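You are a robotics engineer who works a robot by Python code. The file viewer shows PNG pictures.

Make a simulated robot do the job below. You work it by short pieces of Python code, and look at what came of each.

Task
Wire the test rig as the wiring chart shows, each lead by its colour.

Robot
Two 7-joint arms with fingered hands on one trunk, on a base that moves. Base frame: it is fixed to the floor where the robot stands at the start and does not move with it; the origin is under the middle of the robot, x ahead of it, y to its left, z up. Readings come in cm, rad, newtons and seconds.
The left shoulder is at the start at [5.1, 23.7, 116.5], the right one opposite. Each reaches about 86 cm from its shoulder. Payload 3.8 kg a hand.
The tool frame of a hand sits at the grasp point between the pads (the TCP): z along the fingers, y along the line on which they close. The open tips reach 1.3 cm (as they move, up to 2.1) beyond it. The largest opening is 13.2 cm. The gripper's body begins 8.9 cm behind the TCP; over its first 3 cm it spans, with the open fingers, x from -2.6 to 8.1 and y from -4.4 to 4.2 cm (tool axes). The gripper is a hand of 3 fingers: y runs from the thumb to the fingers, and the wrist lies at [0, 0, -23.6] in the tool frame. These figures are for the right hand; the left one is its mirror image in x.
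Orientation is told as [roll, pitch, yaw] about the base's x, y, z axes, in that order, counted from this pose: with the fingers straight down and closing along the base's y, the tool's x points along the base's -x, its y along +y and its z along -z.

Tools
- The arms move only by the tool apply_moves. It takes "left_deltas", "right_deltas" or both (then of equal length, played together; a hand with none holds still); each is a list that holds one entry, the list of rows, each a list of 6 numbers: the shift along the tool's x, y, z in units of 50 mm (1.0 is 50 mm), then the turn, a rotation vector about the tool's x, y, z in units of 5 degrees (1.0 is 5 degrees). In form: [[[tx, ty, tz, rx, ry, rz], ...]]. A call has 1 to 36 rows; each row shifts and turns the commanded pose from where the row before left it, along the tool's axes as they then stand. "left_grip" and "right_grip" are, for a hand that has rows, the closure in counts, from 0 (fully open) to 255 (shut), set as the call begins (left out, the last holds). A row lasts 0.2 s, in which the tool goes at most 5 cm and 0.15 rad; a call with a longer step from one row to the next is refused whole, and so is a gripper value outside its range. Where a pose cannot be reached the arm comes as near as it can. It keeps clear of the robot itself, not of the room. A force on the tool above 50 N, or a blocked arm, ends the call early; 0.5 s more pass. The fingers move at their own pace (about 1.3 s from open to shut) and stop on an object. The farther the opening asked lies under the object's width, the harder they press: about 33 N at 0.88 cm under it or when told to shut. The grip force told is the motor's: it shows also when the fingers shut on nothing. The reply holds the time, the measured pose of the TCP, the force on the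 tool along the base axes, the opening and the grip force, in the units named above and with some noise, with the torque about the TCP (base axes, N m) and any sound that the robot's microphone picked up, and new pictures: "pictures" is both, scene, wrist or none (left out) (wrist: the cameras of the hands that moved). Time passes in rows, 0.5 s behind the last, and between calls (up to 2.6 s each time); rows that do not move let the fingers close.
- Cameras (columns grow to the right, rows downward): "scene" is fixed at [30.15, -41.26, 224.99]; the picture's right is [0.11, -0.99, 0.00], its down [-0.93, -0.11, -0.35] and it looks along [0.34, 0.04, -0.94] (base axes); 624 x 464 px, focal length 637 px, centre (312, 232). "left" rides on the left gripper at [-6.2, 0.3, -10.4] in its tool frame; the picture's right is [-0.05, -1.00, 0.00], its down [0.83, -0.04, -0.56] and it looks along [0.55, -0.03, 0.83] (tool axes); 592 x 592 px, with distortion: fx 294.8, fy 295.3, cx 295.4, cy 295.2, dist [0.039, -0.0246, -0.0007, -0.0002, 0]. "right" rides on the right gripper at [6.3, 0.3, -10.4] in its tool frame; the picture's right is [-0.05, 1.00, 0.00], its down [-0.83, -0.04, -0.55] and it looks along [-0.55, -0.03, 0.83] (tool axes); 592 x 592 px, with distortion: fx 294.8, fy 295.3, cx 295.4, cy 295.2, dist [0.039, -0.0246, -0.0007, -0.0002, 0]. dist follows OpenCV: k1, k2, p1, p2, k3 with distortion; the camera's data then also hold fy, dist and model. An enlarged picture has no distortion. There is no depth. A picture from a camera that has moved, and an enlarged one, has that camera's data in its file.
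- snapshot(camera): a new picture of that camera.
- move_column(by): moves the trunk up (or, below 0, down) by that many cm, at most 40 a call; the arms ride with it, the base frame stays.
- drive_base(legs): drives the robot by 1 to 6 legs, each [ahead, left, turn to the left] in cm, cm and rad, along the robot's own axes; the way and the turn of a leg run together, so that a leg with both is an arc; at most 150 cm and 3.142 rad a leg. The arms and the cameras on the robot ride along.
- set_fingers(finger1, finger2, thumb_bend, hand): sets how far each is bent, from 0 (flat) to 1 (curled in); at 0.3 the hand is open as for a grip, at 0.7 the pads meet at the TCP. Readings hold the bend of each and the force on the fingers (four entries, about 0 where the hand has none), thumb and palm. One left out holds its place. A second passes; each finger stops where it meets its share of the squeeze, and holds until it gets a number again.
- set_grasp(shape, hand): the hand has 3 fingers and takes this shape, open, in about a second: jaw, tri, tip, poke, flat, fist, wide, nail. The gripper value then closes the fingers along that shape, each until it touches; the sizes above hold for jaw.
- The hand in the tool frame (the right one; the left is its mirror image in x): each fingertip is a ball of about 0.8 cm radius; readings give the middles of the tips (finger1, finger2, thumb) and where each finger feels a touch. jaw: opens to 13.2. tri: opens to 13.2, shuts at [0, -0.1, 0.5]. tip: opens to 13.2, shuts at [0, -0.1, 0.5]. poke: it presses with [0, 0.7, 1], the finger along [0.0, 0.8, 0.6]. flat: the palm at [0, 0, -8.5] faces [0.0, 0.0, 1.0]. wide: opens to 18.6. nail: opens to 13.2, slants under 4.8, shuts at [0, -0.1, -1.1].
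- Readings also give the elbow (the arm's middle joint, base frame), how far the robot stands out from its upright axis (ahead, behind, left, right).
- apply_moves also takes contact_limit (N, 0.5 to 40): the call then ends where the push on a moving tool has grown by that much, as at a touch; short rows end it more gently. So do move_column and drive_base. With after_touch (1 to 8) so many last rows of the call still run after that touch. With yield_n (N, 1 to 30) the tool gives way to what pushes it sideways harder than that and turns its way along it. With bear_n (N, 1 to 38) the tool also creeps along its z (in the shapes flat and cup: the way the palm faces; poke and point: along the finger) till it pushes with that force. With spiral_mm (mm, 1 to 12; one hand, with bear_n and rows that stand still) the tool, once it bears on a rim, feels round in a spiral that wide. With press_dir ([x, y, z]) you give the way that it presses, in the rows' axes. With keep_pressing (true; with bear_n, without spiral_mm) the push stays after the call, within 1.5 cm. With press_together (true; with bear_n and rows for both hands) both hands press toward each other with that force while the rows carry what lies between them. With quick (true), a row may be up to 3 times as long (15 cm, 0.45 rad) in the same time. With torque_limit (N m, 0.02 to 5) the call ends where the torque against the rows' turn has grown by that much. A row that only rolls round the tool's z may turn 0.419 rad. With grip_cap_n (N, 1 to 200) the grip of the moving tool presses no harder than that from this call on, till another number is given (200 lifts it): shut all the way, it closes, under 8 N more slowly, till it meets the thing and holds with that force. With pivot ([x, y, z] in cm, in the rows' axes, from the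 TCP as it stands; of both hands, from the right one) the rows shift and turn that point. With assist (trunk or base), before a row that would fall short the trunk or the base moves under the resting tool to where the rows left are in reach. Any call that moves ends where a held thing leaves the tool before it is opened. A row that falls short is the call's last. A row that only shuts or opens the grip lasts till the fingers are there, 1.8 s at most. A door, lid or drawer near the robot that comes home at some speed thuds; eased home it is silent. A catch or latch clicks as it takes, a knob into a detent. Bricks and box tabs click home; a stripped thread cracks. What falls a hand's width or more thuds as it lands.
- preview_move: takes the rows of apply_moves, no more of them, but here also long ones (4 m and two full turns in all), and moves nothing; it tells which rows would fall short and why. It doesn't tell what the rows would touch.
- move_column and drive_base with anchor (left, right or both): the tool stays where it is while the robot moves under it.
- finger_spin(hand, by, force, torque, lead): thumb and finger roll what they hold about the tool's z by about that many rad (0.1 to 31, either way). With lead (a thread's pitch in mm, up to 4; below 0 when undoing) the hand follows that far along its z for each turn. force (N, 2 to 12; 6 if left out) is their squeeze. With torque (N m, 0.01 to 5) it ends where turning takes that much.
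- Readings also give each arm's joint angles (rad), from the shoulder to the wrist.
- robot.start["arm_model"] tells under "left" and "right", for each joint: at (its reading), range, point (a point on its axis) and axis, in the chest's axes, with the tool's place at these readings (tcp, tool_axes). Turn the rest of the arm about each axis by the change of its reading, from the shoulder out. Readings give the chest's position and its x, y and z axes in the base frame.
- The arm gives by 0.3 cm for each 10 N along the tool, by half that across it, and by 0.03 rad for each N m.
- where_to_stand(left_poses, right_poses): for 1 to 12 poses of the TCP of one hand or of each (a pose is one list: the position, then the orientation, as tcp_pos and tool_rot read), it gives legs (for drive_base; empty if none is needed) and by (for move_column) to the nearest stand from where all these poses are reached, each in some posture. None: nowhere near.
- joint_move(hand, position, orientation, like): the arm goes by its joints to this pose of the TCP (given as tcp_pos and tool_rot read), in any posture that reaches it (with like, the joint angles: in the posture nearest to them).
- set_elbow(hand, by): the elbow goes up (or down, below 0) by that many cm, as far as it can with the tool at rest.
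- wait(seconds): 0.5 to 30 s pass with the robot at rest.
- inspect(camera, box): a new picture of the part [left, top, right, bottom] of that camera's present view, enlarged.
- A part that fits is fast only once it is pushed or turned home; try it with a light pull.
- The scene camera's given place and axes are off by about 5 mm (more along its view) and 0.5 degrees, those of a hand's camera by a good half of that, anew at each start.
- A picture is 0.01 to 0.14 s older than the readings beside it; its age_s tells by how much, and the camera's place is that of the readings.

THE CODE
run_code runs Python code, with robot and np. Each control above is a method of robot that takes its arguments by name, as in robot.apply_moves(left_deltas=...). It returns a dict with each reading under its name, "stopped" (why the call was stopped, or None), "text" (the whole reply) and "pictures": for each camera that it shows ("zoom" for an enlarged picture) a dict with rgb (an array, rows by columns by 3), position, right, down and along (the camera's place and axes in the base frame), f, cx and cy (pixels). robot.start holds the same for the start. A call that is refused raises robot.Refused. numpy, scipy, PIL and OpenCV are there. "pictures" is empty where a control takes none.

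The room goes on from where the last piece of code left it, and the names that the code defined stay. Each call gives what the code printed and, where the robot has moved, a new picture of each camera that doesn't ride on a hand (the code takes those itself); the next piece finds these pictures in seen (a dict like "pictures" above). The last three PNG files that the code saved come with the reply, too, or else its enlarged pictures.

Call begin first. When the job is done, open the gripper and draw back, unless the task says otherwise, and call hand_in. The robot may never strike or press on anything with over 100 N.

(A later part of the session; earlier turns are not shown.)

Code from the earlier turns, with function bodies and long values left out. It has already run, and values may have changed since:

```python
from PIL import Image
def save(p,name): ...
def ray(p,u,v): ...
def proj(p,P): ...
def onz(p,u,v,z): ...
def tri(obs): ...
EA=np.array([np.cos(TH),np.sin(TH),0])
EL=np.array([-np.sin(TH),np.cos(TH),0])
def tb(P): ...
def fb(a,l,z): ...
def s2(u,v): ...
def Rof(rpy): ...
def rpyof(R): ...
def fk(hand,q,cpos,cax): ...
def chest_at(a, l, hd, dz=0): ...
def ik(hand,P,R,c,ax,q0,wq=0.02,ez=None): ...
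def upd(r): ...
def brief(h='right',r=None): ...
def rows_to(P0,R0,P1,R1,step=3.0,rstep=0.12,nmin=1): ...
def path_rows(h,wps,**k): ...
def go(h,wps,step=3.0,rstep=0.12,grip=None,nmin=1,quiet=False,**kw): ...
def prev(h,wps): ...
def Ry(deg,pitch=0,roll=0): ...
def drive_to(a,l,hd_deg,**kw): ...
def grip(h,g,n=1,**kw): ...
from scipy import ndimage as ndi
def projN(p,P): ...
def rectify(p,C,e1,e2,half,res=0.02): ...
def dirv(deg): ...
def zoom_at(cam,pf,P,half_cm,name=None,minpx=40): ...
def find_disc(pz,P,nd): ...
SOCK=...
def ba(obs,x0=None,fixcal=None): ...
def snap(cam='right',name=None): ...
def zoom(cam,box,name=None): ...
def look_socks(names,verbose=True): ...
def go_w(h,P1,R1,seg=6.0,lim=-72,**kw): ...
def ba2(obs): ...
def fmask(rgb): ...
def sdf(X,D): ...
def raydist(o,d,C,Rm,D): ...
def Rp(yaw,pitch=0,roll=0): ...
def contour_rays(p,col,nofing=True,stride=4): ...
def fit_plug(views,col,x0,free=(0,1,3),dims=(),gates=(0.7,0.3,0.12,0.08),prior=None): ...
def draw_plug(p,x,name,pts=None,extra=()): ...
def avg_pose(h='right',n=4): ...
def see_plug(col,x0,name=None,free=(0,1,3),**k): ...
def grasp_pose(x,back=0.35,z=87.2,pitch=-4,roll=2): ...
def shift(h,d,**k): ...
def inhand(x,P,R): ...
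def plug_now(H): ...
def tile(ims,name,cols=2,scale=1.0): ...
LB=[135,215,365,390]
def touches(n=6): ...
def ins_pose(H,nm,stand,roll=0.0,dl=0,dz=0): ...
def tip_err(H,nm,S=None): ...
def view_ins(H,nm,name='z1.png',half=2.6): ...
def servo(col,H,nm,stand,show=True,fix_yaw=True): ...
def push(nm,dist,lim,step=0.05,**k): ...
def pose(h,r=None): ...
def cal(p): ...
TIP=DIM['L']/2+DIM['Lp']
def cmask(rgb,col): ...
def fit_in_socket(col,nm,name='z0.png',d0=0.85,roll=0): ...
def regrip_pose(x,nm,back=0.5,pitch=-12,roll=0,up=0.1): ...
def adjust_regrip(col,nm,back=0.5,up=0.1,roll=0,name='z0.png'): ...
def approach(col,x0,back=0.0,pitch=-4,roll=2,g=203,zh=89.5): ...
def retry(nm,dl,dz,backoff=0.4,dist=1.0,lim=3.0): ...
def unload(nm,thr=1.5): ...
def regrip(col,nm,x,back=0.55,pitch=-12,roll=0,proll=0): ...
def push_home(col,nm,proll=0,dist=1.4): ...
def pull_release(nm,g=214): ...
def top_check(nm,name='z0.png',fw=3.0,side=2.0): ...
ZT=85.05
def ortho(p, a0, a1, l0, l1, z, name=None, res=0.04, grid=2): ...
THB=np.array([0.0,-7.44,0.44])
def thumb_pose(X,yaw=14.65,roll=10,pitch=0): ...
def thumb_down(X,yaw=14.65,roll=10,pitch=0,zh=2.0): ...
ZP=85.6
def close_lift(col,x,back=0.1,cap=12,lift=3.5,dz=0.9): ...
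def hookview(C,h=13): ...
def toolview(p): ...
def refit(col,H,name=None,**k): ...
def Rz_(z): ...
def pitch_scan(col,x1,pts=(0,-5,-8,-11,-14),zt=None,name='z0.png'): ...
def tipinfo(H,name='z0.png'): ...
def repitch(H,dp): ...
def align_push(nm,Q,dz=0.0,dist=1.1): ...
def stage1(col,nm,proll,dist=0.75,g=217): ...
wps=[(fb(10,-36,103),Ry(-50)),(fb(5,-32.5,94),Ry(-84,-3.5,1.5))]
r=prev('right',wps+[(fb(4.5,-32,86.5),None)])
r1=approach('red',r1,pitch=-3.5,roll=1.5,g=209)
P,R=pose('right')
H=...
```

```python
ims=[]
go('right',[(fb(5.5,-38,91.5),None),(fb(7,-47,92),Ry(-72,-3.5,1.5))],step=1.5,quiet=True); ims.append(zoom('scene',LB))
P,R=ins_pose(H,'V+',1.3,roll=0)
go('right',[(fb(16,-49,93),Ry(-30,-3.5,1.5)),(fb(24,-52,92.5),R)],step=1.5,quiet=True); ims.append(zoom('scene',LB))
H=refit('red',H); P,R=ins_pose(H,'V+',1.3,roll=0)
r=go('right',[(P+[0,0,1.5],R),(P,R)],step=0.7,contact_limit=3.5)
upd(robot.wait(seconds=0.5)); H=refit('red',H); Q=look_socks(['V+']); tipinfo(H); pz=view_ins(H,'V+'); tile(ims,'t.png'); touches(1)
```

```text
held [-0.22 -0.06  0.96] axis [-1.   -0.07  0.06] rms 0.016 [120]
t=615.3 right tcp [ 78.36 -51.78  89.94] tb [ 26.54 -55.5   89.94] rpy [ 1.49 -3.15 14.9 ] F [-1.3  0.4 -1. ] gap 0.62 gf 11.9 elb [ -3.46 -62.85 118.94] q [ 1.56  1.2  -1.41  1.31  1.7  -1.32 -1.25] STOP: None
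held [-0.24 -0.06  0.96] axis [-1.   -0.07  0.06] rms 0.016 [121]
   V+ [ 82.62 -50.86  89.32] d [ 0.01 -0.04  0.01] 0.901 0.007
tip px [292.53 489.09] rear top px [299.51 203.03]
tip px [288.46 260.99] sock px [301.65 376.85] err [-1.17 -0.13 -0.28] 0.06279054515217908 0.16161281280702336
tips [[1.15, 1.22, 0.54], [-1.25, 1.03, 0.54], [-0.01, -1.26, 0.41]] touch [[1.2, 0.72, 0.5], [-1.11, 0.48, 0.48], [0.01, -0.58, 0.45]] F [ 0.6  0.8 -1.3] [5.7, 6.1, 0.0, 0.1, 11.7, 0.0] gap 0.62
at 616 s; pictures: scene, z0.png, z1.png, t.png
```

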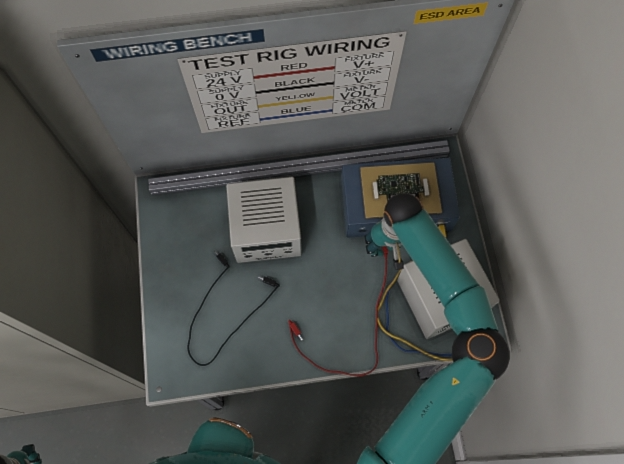

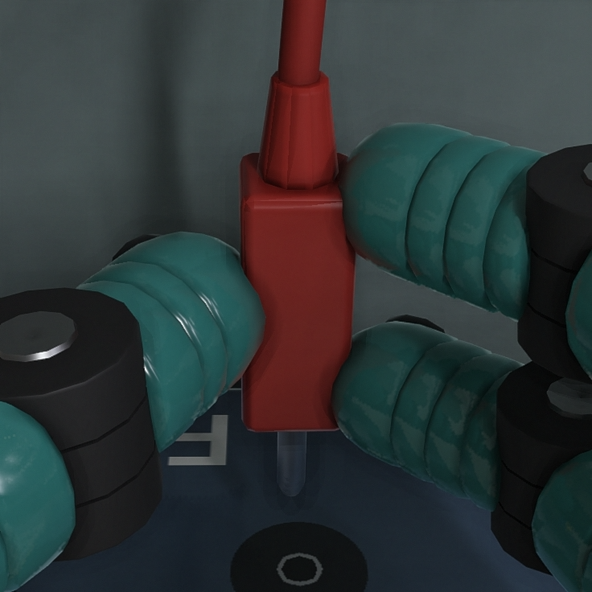

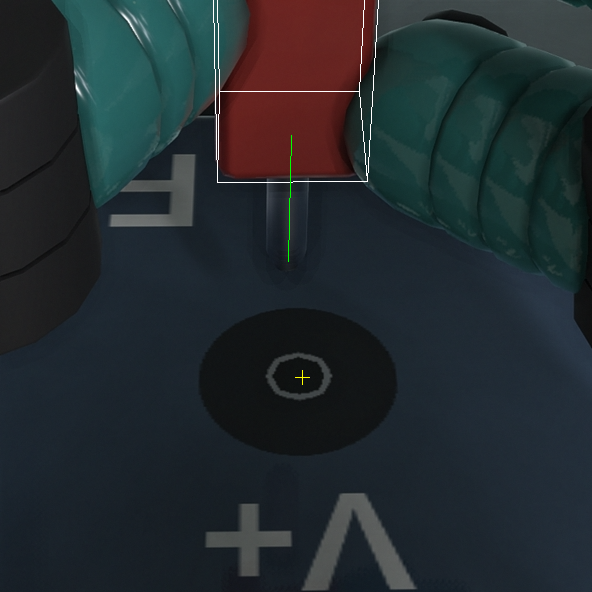

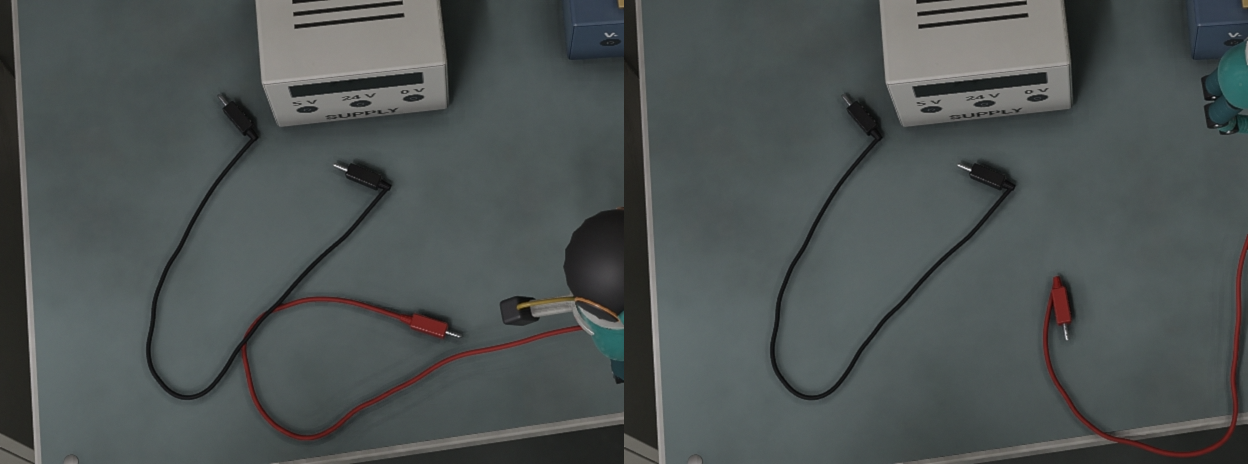

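```python
align_push('V+',Q['V+'],dz=-0.06)
```

```text
[-1.13 -0.08 -0.3 ]
tip px [296.77 293.54] sock px [293.33 349.02] err [-0.75  0.02  0.08] 0.07830767569267216 0.17224355810292555
moved 0.96 F(n,l,z) [-2.98  0.37 -1.1 ] ff [5.9, 6.1, 0.1, 0.0, 11.6, 0.0] gap 0.61  []
tip px [291.25 336.69] sock px [302.85 309.51] err [ 0.24 -0.1   0.09] 0.11989332553785381 0.28086238899265825
[[1.16, 0.73, 0.44], [-1.1, 0.51, 0.51], [0.0, -0.62, 0.55]]
at 622 s; pictures: scene, z0.png, z1.png
```

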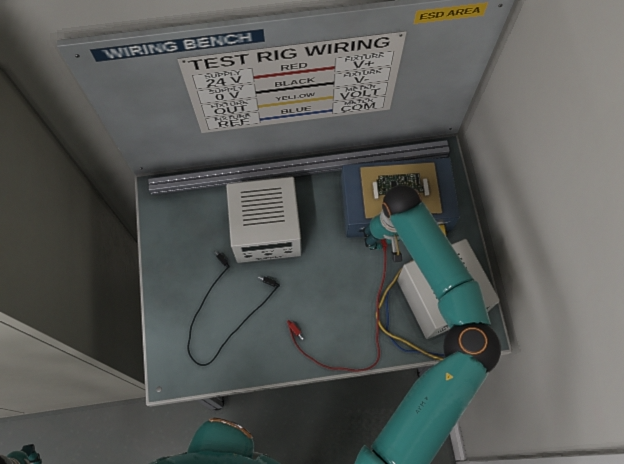

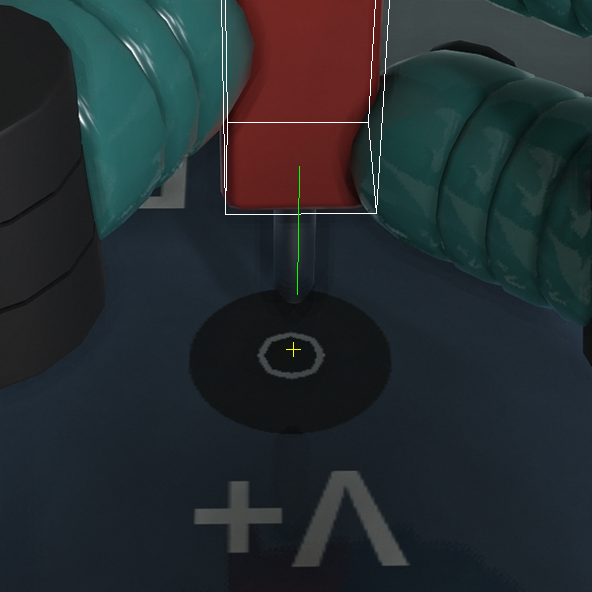

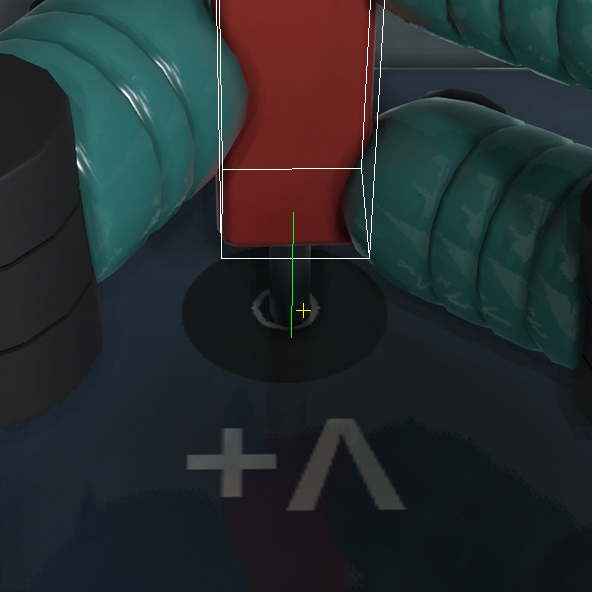

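```python
nd=SOCK['V+'][1]
shift('right',-0.05*dirv(nd)-0.04*dirv(nd+90)+[0,0,-0.14],step=0.1,quiet=True)
r=push('V+',0.35,3.0); view_ins(H,'V+','z1.png'); print(r.get('right_touch'))
```

```text
moved 0.31 F(n,l,z) [-2.45 -0.04 -2.1 ] ff [6.6, 6.1, 0.0, 0.0, 12.6, 0.0] gap 0.61  []
tip px [294.04 347.11] sock px [298.34 297.21] err [ 0.5  -0.03  0.11] 0.07991878529579388 0.23644744442392546
[[1.12, 0.55, 0.46], [-1.15, 0.47, 0.51], [0.0, -0.66, 0.45]]
at 624 s; pictures: scene, z1.png
```

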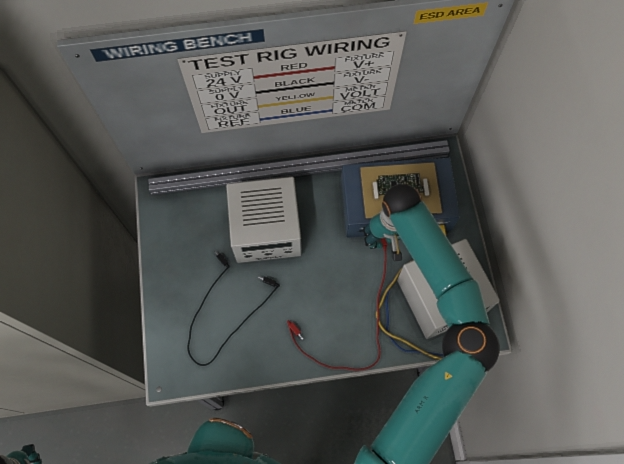

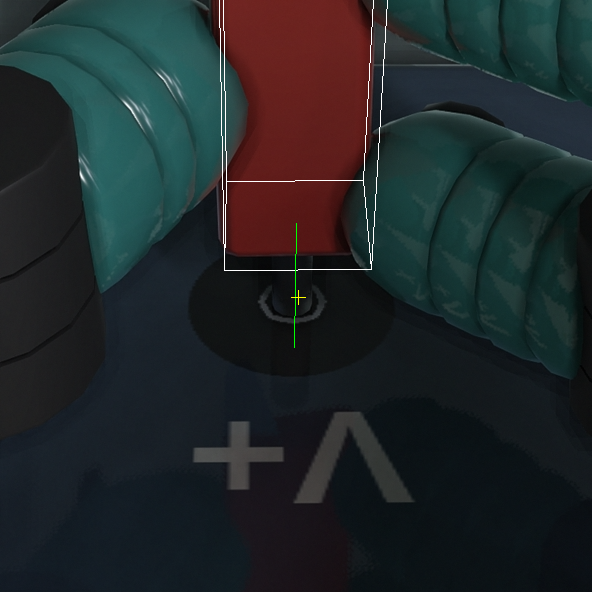

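```python
shift('right',[0,0,-0.08],quiet=True)
x=stage1('red','V+',0,dist=0.6)
```

```text
moved 0.59 F(n,l,z) [-7.8  -1.35  1.7 ] ff [6.4, 6.2, 0.0, 0.0, 13.2, 0.0] gap 0.68  []
[[1.27, 0.74, 0.51], [-1.07, 0.44, 0.52], [0.05, -0.57, 0.55]]
depth by model [ 1.04  0.   -0.15]
unloaded F 0.3
grip 217 gap 2.03 gf 0.1 tips [[1.19, 1.86, 0.53], [-1.21, 1.86, 0.46], [-0.07, -1.92, 0.45]] bend [0.64, 0.64, 0.64] ff [0.0, 0.0, 0.1, 0.1, 0.0, 0.1] None
plug [ 80.56 -51.36  89.31  10.02   0.     0.  ] tb [ 28.78 -55.64  89.31] rms 0.022 [190]
depth 0.8 lat -0.14 yaw -0.9
[-0.07 -0.17  0.86]
at 633 s; pictures: scene, z0.png, z1.png
```

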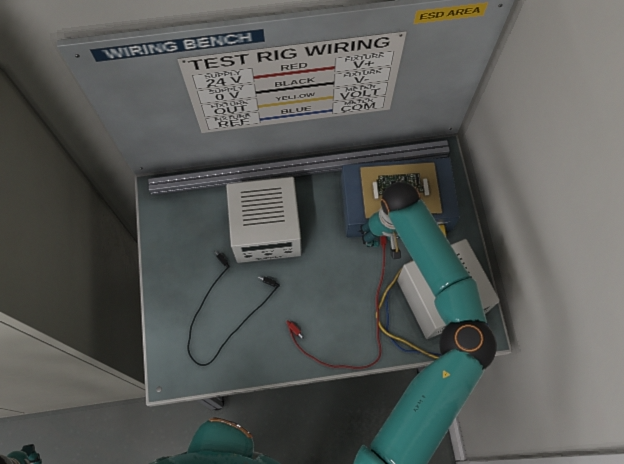

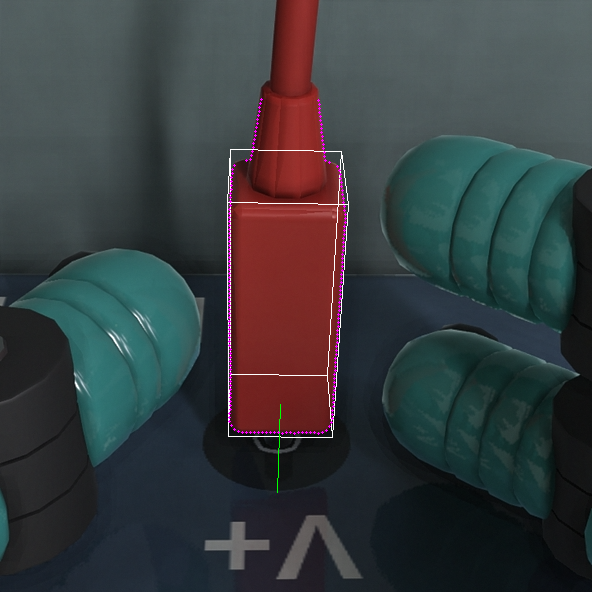

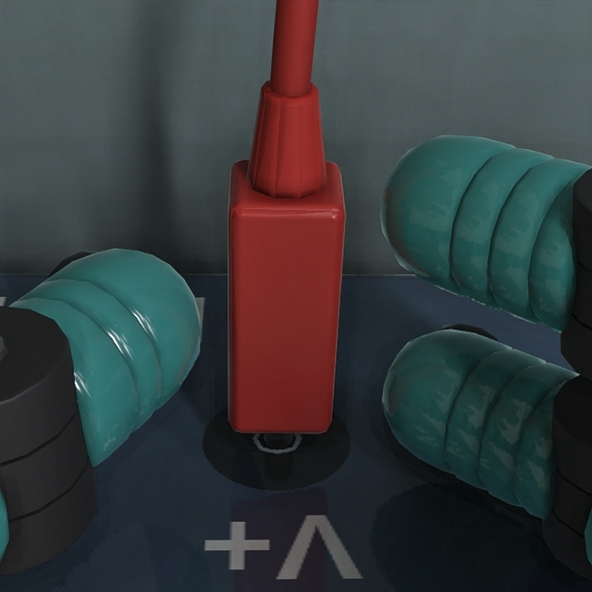

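```python
if regrip('red','V+',x,back=0.56,pitch=-7.5,roll=1,proll=0):
    r=push_home('red','V+',0)
```

```text
None
plug [ 80.65 -51.16  89.31   9.78   0.     0.  ] tb [ 28.91 -55.47  89.31] rms 0.016 [185]
depth 0.93 lat 0.04 yaw -1.1
adj [-0.02  0.06 -0.11]
grip 255 gap 0.97 gf 14.0 tips [[1.18, 1.12, 0.5], [-1.18, 1.09, 0.51], [0.02, -1.29, 0.33]] bend [0.68, 0.68, 0.67] ff [6.1, 6.0, 0.0, 0.0, 11.6, 0.1] None
[[0.92, 0.6, 0.49], [-1.23, 0.52, 0.43], [0.0, -0.63, 0.35]] [-1.4, 0.8, 0.0]
moved 0.7 F(n,l,z) [-5.34  0.82 -0.7 ] ff [6.3, 7.5, 0.0, 0.0, 11.8, 0.0] gap 0.92 stopped in row 18 (right hand): the forc ['heard: snap']
[[1.09, 0.63, 0.58], [-1.18, 0.61, 0.51], [0.0, -0.58, 0.27]]
plug [ 81.2  -51.26  89.31  12.07   0.     0.  ] tb [ 29.41 -55.71  89.31] rms 0.022 [112]
depth 1.44 lat -0.17 yaw 1.2
at 640 s; pictures: scene, z0.png, z1.png
```

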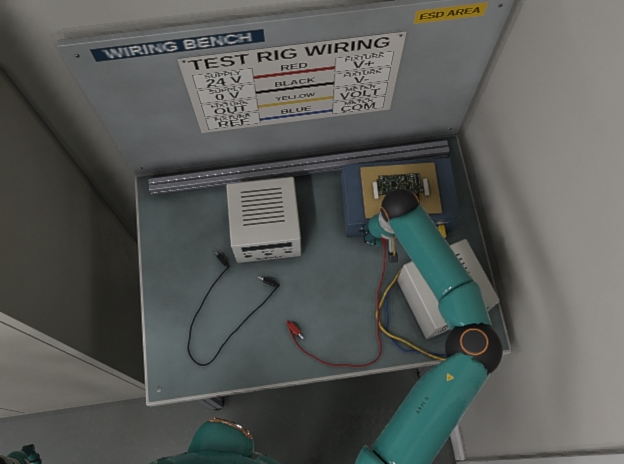

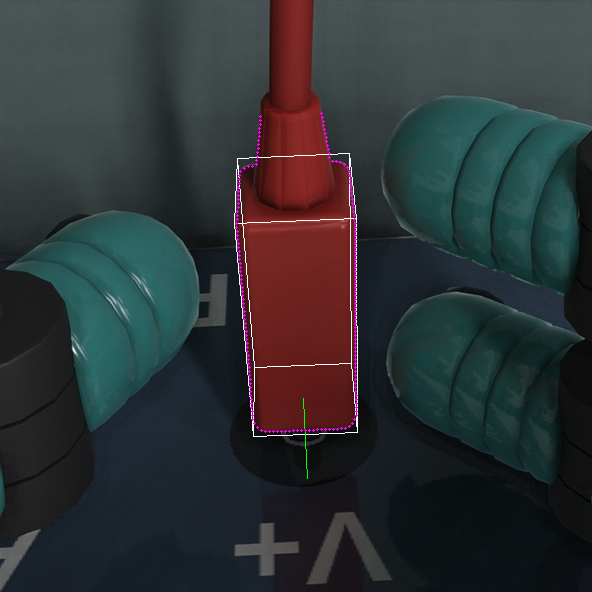

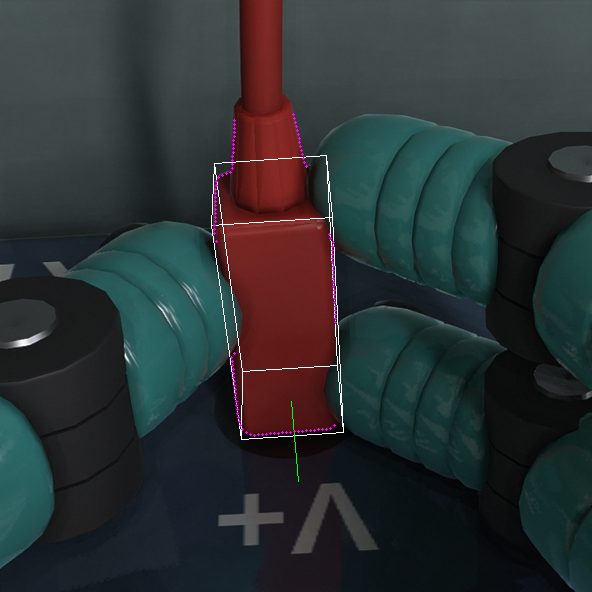

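```python
r=pull_release('V+',g=214)
if not r['stopped']:
    top_check('V+',fw=1.0,side=1.0)
    go('right',[(fb(22,-40,105),Ry(12)),(fb(19,-27,106),Ry(14.65))],grip=60); upd(robot.wait(seconds=0.5))
    p=snap('right'); pz=zoom('right',[110,0,450,340]); ortho(pz,4,34,-42,-12,ZT+0.55,'o.png')
```

```text
unloaded F 0.4
pull F 5.0 []
grip 214 gap 2.04 gf 0.2 tips [[1.18, 1.81, 0.53], [-1.17, 1.86, 0.46], [-0.06, -1.98, 0.37]] bend [0.64, 0.64, 0.64] ff [0.0, 0.1, 0.1, 0.0, 0.1, 0.0] None
t=647.9 right tcp [ 80.33 -51.27  92.39] tb [ 28.57 -55.5   92.39] rpy [ 0.86 -7.28 10.89] F [ 0.3 -0.3  0.4] gap 2.04 gf 0.0 elb [ -3.28 -62.67 119.49] q [ 1.6   1.19 -1.39  1.3   1.67 -1.31 -1.17] STOP: None
t=653.9 right tcp [ 83.23 -49.69 102.41] tb [ 31.78 -54.71 102.41] rpy [ 0.11 -0.11 11.  ] F [-0.1  0.3  0.9] gap 2.04 gf 0.0 elb [  2.24 -56.23 122.8 ] q [ 1.81  0.97 -1.38  0.82  1.73 -1.66 -1.37] STOP: None
t=657.1 right tcp [ 64.16 -26.   105.96] tb [ 19.32 -26.96 105.96] rpy [-0.11 -0.06 14.38] F [ 0.  -0.1  0.6] gap 9.87 gf 0.1 elb [  3.16 -52.1  127.17] q [ 1.99  0.88 -1.33  1.66  1.86 -1.62 -0.46] STOP: None
at 658 s; pictures: scene, r.png, z0.png, o.png
```

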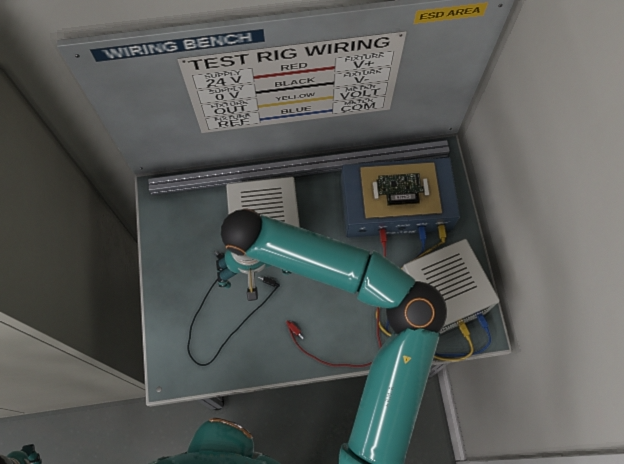

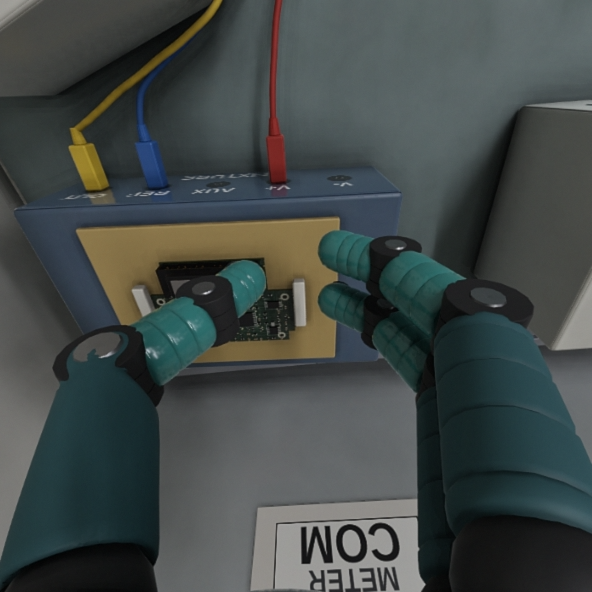

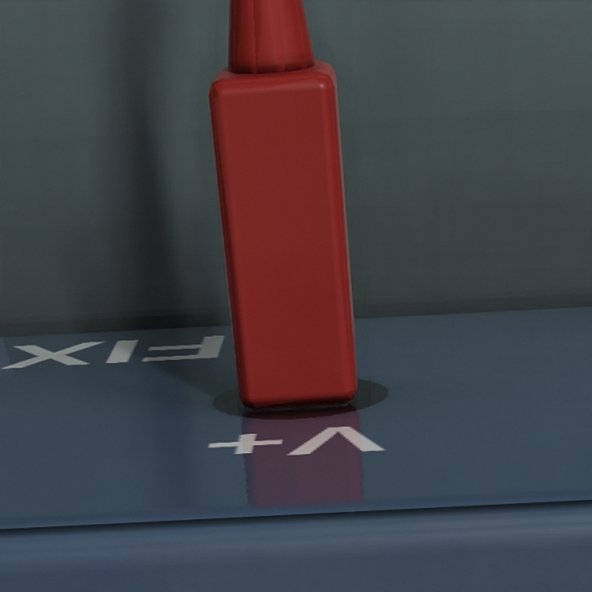

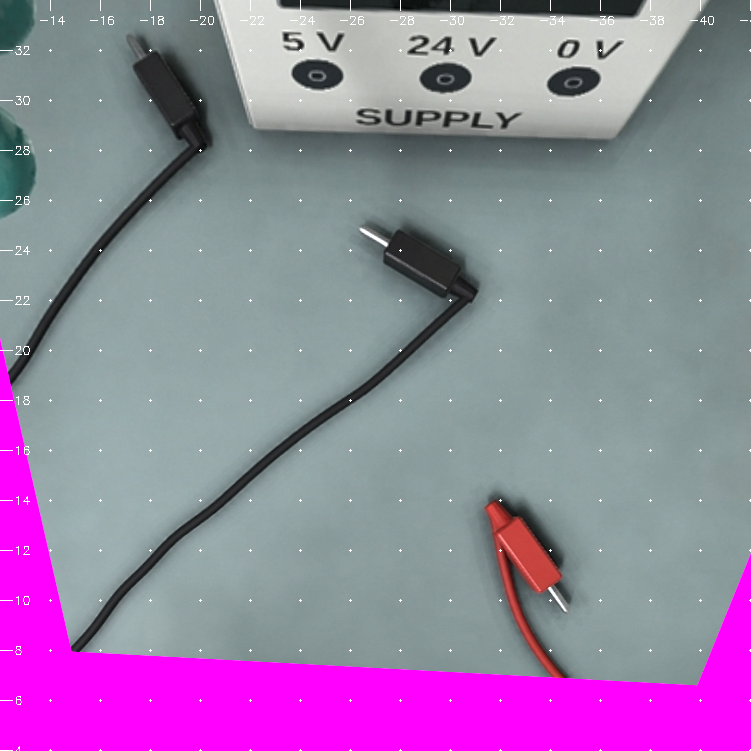

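```python
k1,pz=see_plug('black',list(fb(30.1,-18.6,ZP))+[45,0,0],'z0.png',gates=(0.6,0.3,0.12,0.08))
k2,pz=see_plug('black',list(fb(23.5,-28.9,ZP))+[77,0,0],'z1.png',gates=(0.6,0.3,0.12,0.08))
X=k1[:3]+1.65*dirv(k1[3]-90)-0.1*dirv(k1[3]); print(tb(X))
X[2]=85.8
prev('right',[thumb_pose(X+[0,0,14],roll=7),thumb_pose(X,roll=7)]);
```

```text
plug [ 72.59 -15.29  85.6   46.36   0.     0.  ] tb [ 30.19 -18.73  85.6 ] rms 0.037 [97]
plug [ 68.8  -26.82  85.6   68.22   0.     0.  ] tb [ 23.6  -28.93  85.6 ] rms 0.044 [68]
[ 30.97 -20.19  85.6 ]
every row is in reach
right fingertips at the last pose, as now bent (base frame): [[68.8, -4.1, 87.3], [71.2, -3.5, 87.4], [73.0, -15.1, 86.1]]
at 658 s; pictures: scene, z0.png, z1.png
```

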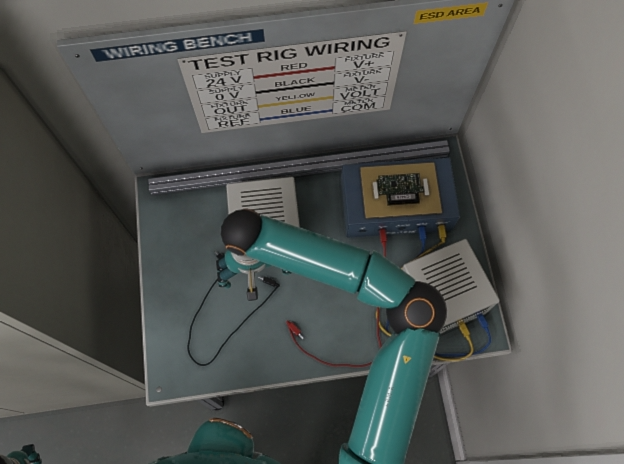

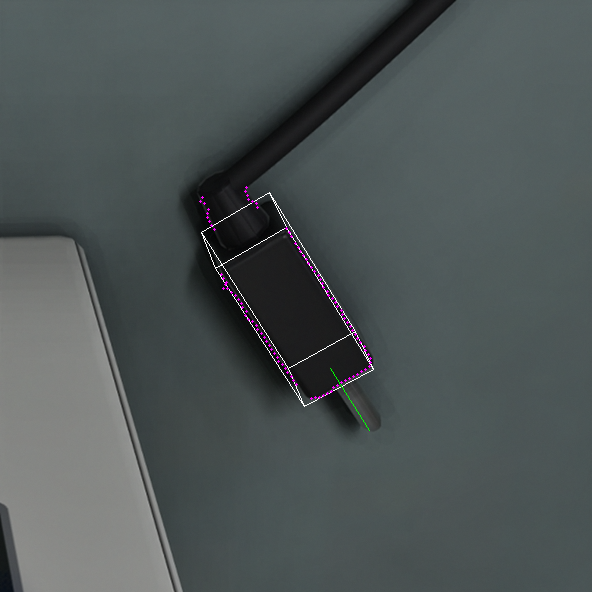

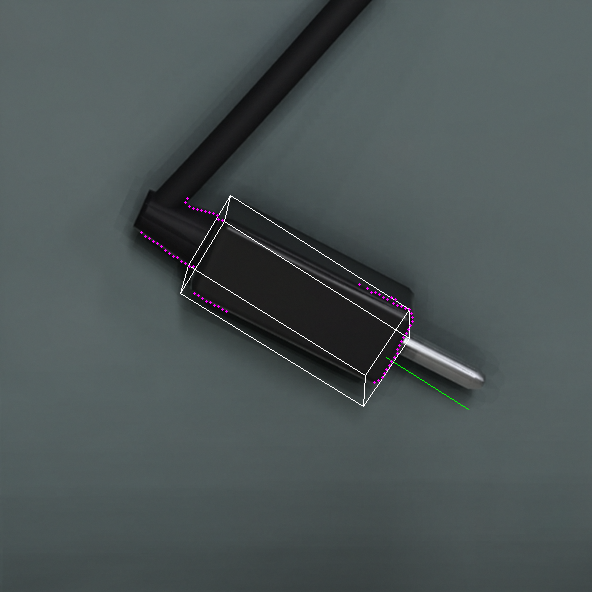

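```python
X=fb(30.9,-20.05,85.8)
go('right',[thumb_pose(X+[0,0,19],roll=7)],grip=0,quiet=True)
r=go('right',[thumb_pose(X+[0,0,3],roll=7)],step=1.0,contact_limit=3)
if not r['stopped']:
    upd(robot.wait(seconds=0.5)); save(snap(),'z0.png')
    r=go('right',[thumb_pose(X+[0,0,0.15],roll=7)],step=0.3,contact_limit=3); print(r.get('right_touch'))
    P,R=pose('right'); print(tb(P+R@THB))
    if not r['stopped']:
        r=go('right',[(P+4.4*EL-2.6*EA,None)],step=0.3,contact_limit=4)
        shift('right',[0,0,2]-0.4*EL,step=0.7,quiet=True)
        save(snap(),'r.png')
```

```text
t=666.3 right tcp [72.07 -9.17 90.06] tb [ 31.23 -12.68  90.06] rpy [ 7.16  0.06 14.5 ] F [-0.3  0.7 -0.6] gap 13.17 gf 0.0 elb [  7.97 -34.25 116.73] q [ 1.83  0.23 -1.43  0.75  1.76 -1.38 -0.81] STOP: None
t=669.2 right tcp [71.63 -9.32 87.23] tb [ 30.76 -12.71  87.23] rpy [ 6.99 -0.11 14.78] F [-0.6 -0.4  0.3] gap 13.17 gf 0.1 elb [  8.06 -34.78 114.88] q [ 1.78  0.23 -1.44  0.78  1.73 -1.33 -0.8 ] STOP: None
None
[ 30.78 -20.05  85.89]
t=673.3 right tcp [68.09 -5.9  87.33] tb [28.2  -8.51 87.33] rpy [ 6.99 -0.17 14.78] F [-0.4  0.1  0.2] gap 13.14 gf 0.2 elb [  7.31 -32.9  114.81] q [ 1.8   0.17 -1.43  0.83  1.7  -1.32 -0.68] STOP: None
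at 674 s; pictures: scene, z0.png, r.png
```

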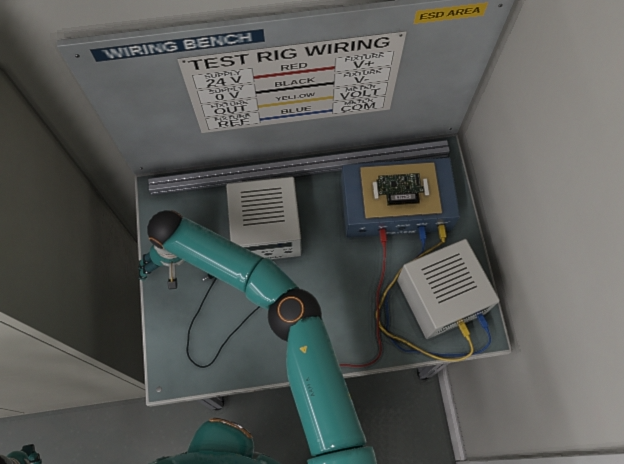

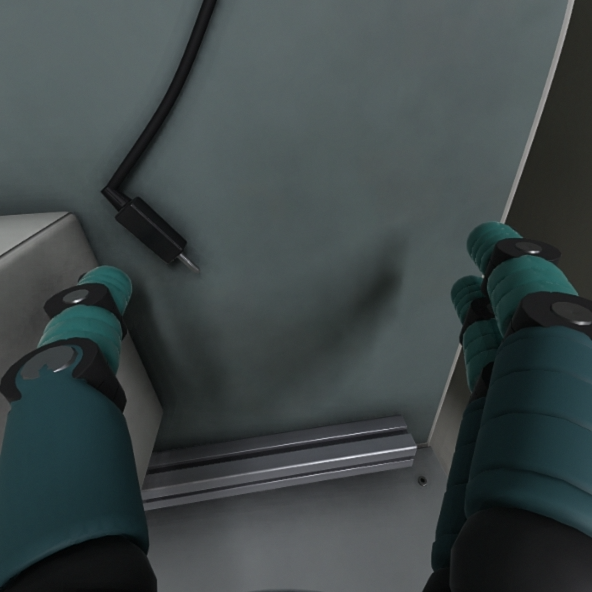

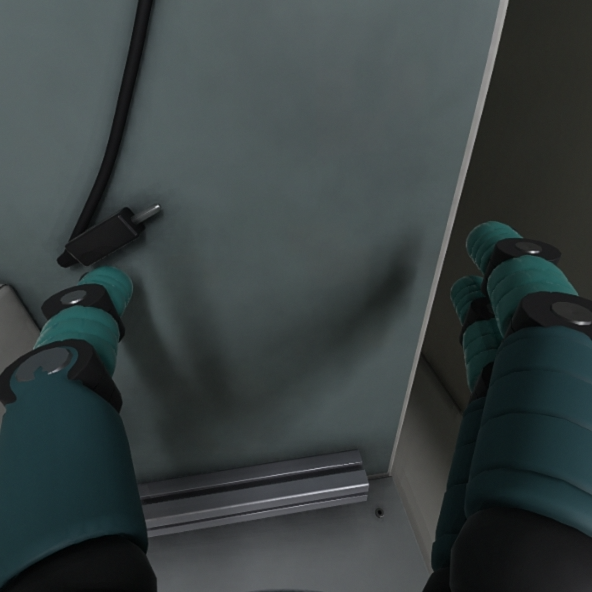

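```python
go('right',[(fb(24,-14,99),Ry(14.65))],grip=0); upd(robot.wait(seconds=0.5))
p=snap('right'); pz=zoom('right',[130,100,380,350]); ortho(pz,16,34,-28,-8,ZT+0.55,'o.png',res=0.03,grid=1);
```

```text
t=675.7 right tcp [ 64.83 -12.35  99.2 ] tb [ 23.42 -13.93  99.2 ] rpy [ 0.23 -0.11 14.73] F [ 0.3  0.1 -0.3] gap 13.14 gf 0.1 elb [  7.71 -39.31 123.49] q [ 1.97  0.45 -1.4   1.26  1.78 -1.52 -0.47] STOP: None
at 676 s; pictures: scene, o.png
```

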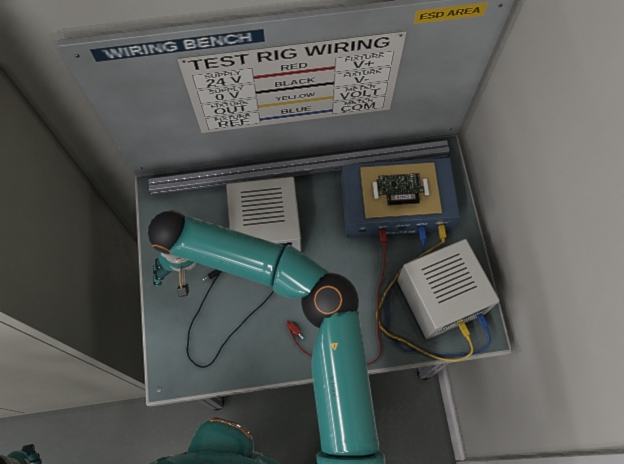

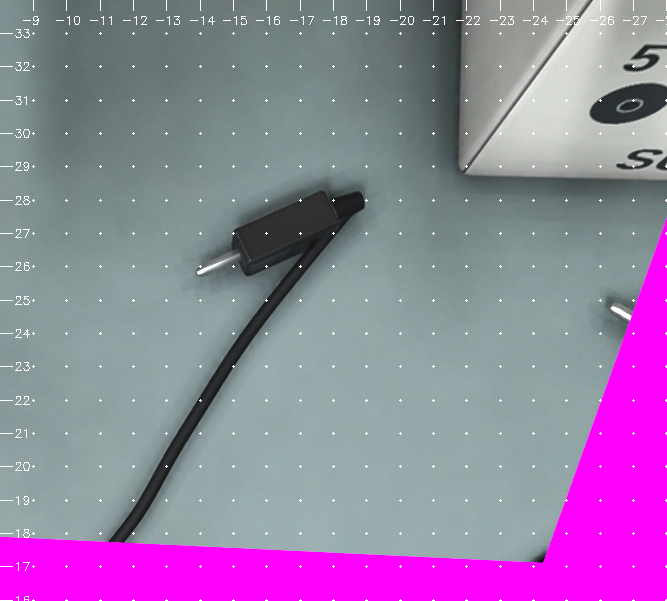

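```python
def nudge(pts,roll=8,yaw=14.65,z=85.95,hi=4):
    X=[fb(a,l,z) for a,l in pts]
    go('right',[thumb_pose(X[0]+[0,0,hi],yaw,roll)],grip=0,quiet=True)
    r=go('right',[thumb_pose(X[0],yaw,roll)],step=0.4,contact_limit=3,quiet=True)
    if r['stopped']: print('stopped going down',r.get('right_touch')); brief(); return False
    r=go('right',[thumb_pose(x,yaw,roll) for x in X[1:]],step=0.3,contact_limit=4,quiet=True); print(r['stopped'])
    u=X[-1]-X[-2]; u/=np.linalg.norm(u); P,R=pose('right')
    go('right',[(P-0.4*u,None),(P-0.4*u+[0,0,hi],None)],step=1.0,quiet=True); return True
nudge([(24.7,-14.5),(27,-15.0),(29.4,-15.0)])
go('right',[(fb(24,-18,100),Ry(14.65))],quiet=True); upd(robot.wait(seconds=0.5))
p=snap('right'); pz=zoom('right',[110,80,420,390]); ortho(pz,16,36,-34,-8,ZT+0.55,'o.png',res=0.035,grid=1);
```

```text
None
at 687 s; pictures: scene, o.png
```

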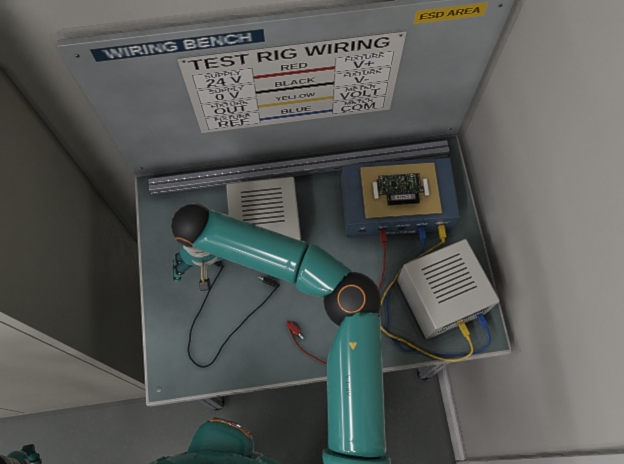

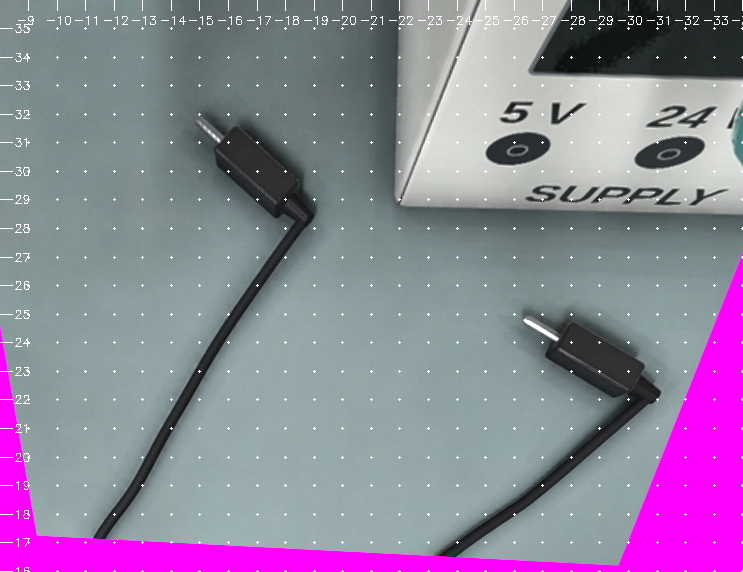

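```python
C=fb(23.45,-28.85,ZP)
go('right',[(C+[0,0,14],Ry(60,-3.5,1.5))],grip=200,quiet=True)
r=go('right',[(C+[0,0,5],Ry(60,-3.5,1.5))],step=1,contact_limit=3); upd(robot.wait(seconds=0.5))
k2,pz=see_plug('black',list(C)+[77,0,0],'z0.png',gates=(0.5,0.3,0.12,0.08))
f=ndi.gaussian_filter(pz['rgb'].astype(float),(1,1,0))
Image.fromarray(np.clip(f*3,0,255).astype(np.uint8)).save('z1.png')
d=(f[...,1]-f[...,0])/(f.sum(2)+15); Image.fromarray(np.clip((d+0.02)*2500,0,255).astype(np.uint8)).save('z2.png')
print(f[300,230:400:8].round(0).tolist())
```

```text
t=693.3 right tcp [ 68.75 -27.    90.4 ] tb [ 23.51 -29.09  90.4 ] rpy [ 1.43 -3.44 59.99] F [ 0.1 -0.1  0.2] gap 2.91 gf 0.1 elb [  4.11 -53.1  118.51] q [ 1.7   0.84 -1.41  1.58  1.63 -1.36 -1.38] STOP: None
plug [ 68.58 -26.86  85.6   72.56   0.     0.  ] tb [ 23.38 -28.92  85.6 ] rms 0.042 [159]
[[19.0, 22.0, 22.0], [42.0, 44.0, 42.0], [21.0, 22.0, 22.0], [23.0, 24.0, 23.0], [24.0, 24.0, 23.0], [24.0, 24.0, 23.0], [25.0, 25.0, 23.0], [25.0, 25.0, 25.0], [27.0, 26.0, 25.0], [26.0, 26.0, 25.0], [25.0, 26.0, 24.0], [25.0, 26.0, 25.0], [24.0, 24.0, 25.0], [24.0, 25.0, 25.0], [33.0, 33.0, 34.0], [31.0, 32.0, 34.0], [59.0, 66.0, 67.0], [54.0, 62.0, 63.0], [59.0, 67.0, 67.0], [65.0, 74.0, 75.0], [68.0, 77.0, 78.0], [71.0, 81.0, 81.0]]
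at 694 s; pictures: scene, z0.png, z1.png, z2.png
```

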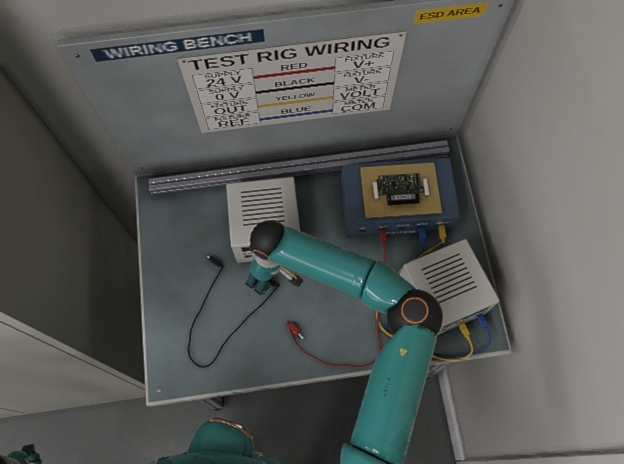

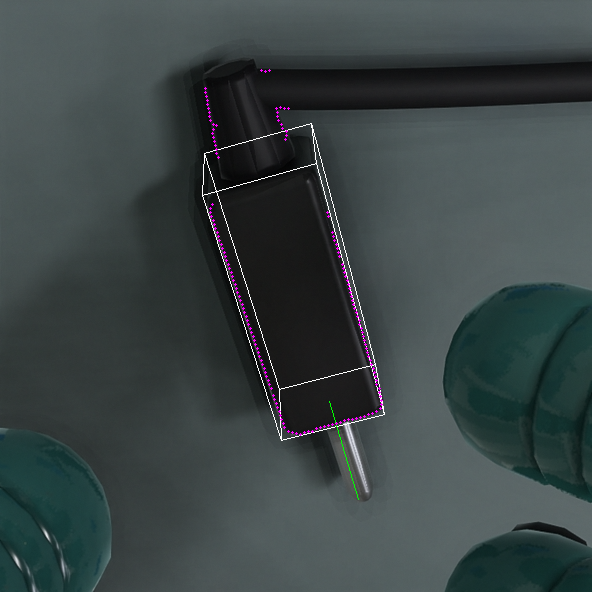

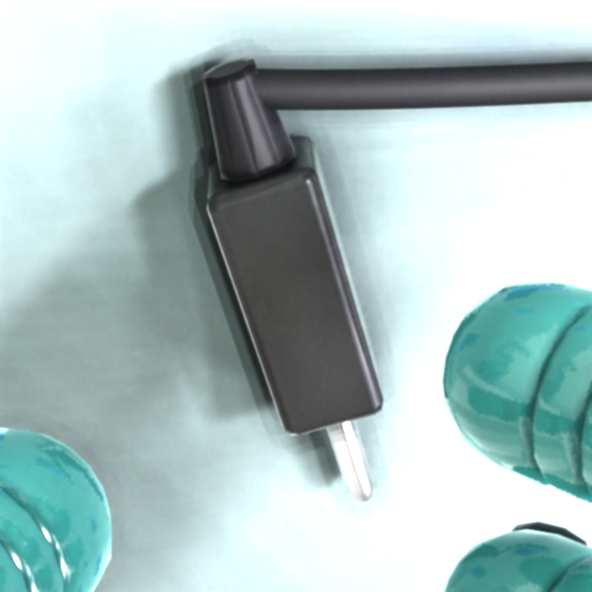

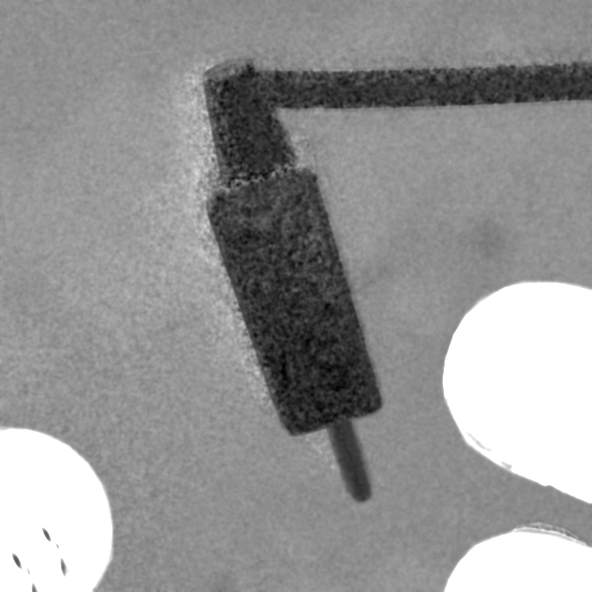

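```python
MODE={'black':False}
_sdf0=sdf
def sdf(X,D):
    if not MODE['black']: return _sdf0(X,D)
    q=np.abs(X-np.array([0,0,0.5]))-(np.array([2.96,1.12,0.2])/2-0.1)
    b=np.linalg.norm(np.maximum(q,0),axis=-1)+np.minimum(q.max(-1),0)-0.1
    t=(-X[...,0]-D['L']/2)/D['Lc']; rad=D['r1']+(D['r2']-D['r1'])*np.clip(t,0,1)-0.02
    rr=np.hypot(X[...,1],X[...,2])
    c=np.maximum(rr-rad,np.maximum((t-1)*D['Lc'],(-t)*D['Lc']))
    pin=np.hypot(rr,X[...,0]-np.clip(X[...,0],1.4,TIP-0.17))-0.17
    return np.minimum(np.minimum(b,c),pin)
_cm0=cmask
def cmask(rgb,col):
    MODE['black']=(col=='black')
    if col!='black': return _cm0(rgb,col)
    f=ndi.gaussian_filter(np.asarray(rgb).astype(float),(1.5,1.5,0))
    return (f[...,1]-f[...,0])/(f.sum(2)+15)<0.021
k2,pz=see_plug('black',k2,'z0.png',gates=(0.4,0.2,0.12,0.08))
xg=k2.copy(); xg[3]=59
P,R=grasp_pose(xg,0.0,87.3,-3.5,1.5); r=go('right',[(P,R)],step=0.4,contact_limit=3)
if not r['stopped']:
    r=shift('right',[0,0,-1.1],step=0.1,contact_limit=2.2); print(r.get('right_touch'),r['right_finger forces'])
k2,pz=see_plug('black',k2,'z1.png',gates=(0.4,0.2,0.12,0.08)); P,R=pose('right'); print(R.T@(k2[:3]-P)); save(snap(),'r.png')
```

```text
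plug [ 68.58 -26.84  85.6   73.44   0.     0.  ] tb [ 23.39 -28.89  85.6 ] rms 0.028 [222]
t=695.7 right tcp [ 68.53 -26.79  87.28] tb [ 23.35 -28.83  87.28] rpy [ 1.72 -3.32 59.01] F [ 0.3 -0.3 -0.7] gap 2.91 gf 0.0 elb [  3.87 -53.29 116.43] q [ 1.65  0.81 -1.42  1.57  1.58 -1.32 -1.36] STOP: None
t=698.3 right tcp [ 68.36 -26.79  86.64] tb [ 23.18 -28.79  86.64] rpy [ 1.43 -3.55 59.13] F [-0.2  0.3  1.2] gap 2.92 gf 0.2 elb [  4.62 -53.57 116.2 ] q [ 1.64  0.81 -1.43  1.57  1.57 -1.31 -1.35] STOP: stopped in row 10 (right hand): the force on the tool changed by as much as was asked; the commanded pose now lies on the row's line, as far along as the tool got
[None, None, [0.53, -2.62, 1.46]] [0.0, 0.1, 0.1, 0.0, 0.5, 0.0]
plug [ 68.68 -26.63  85.6   73.33   0.     0.  ] tb [ 23.53 -28.71  85.6 ] rms 0.028 [204]
[-0.21 -0.17  1.02]
at 698 s; pictures: scene, z0.png, z1.png, r.png
```

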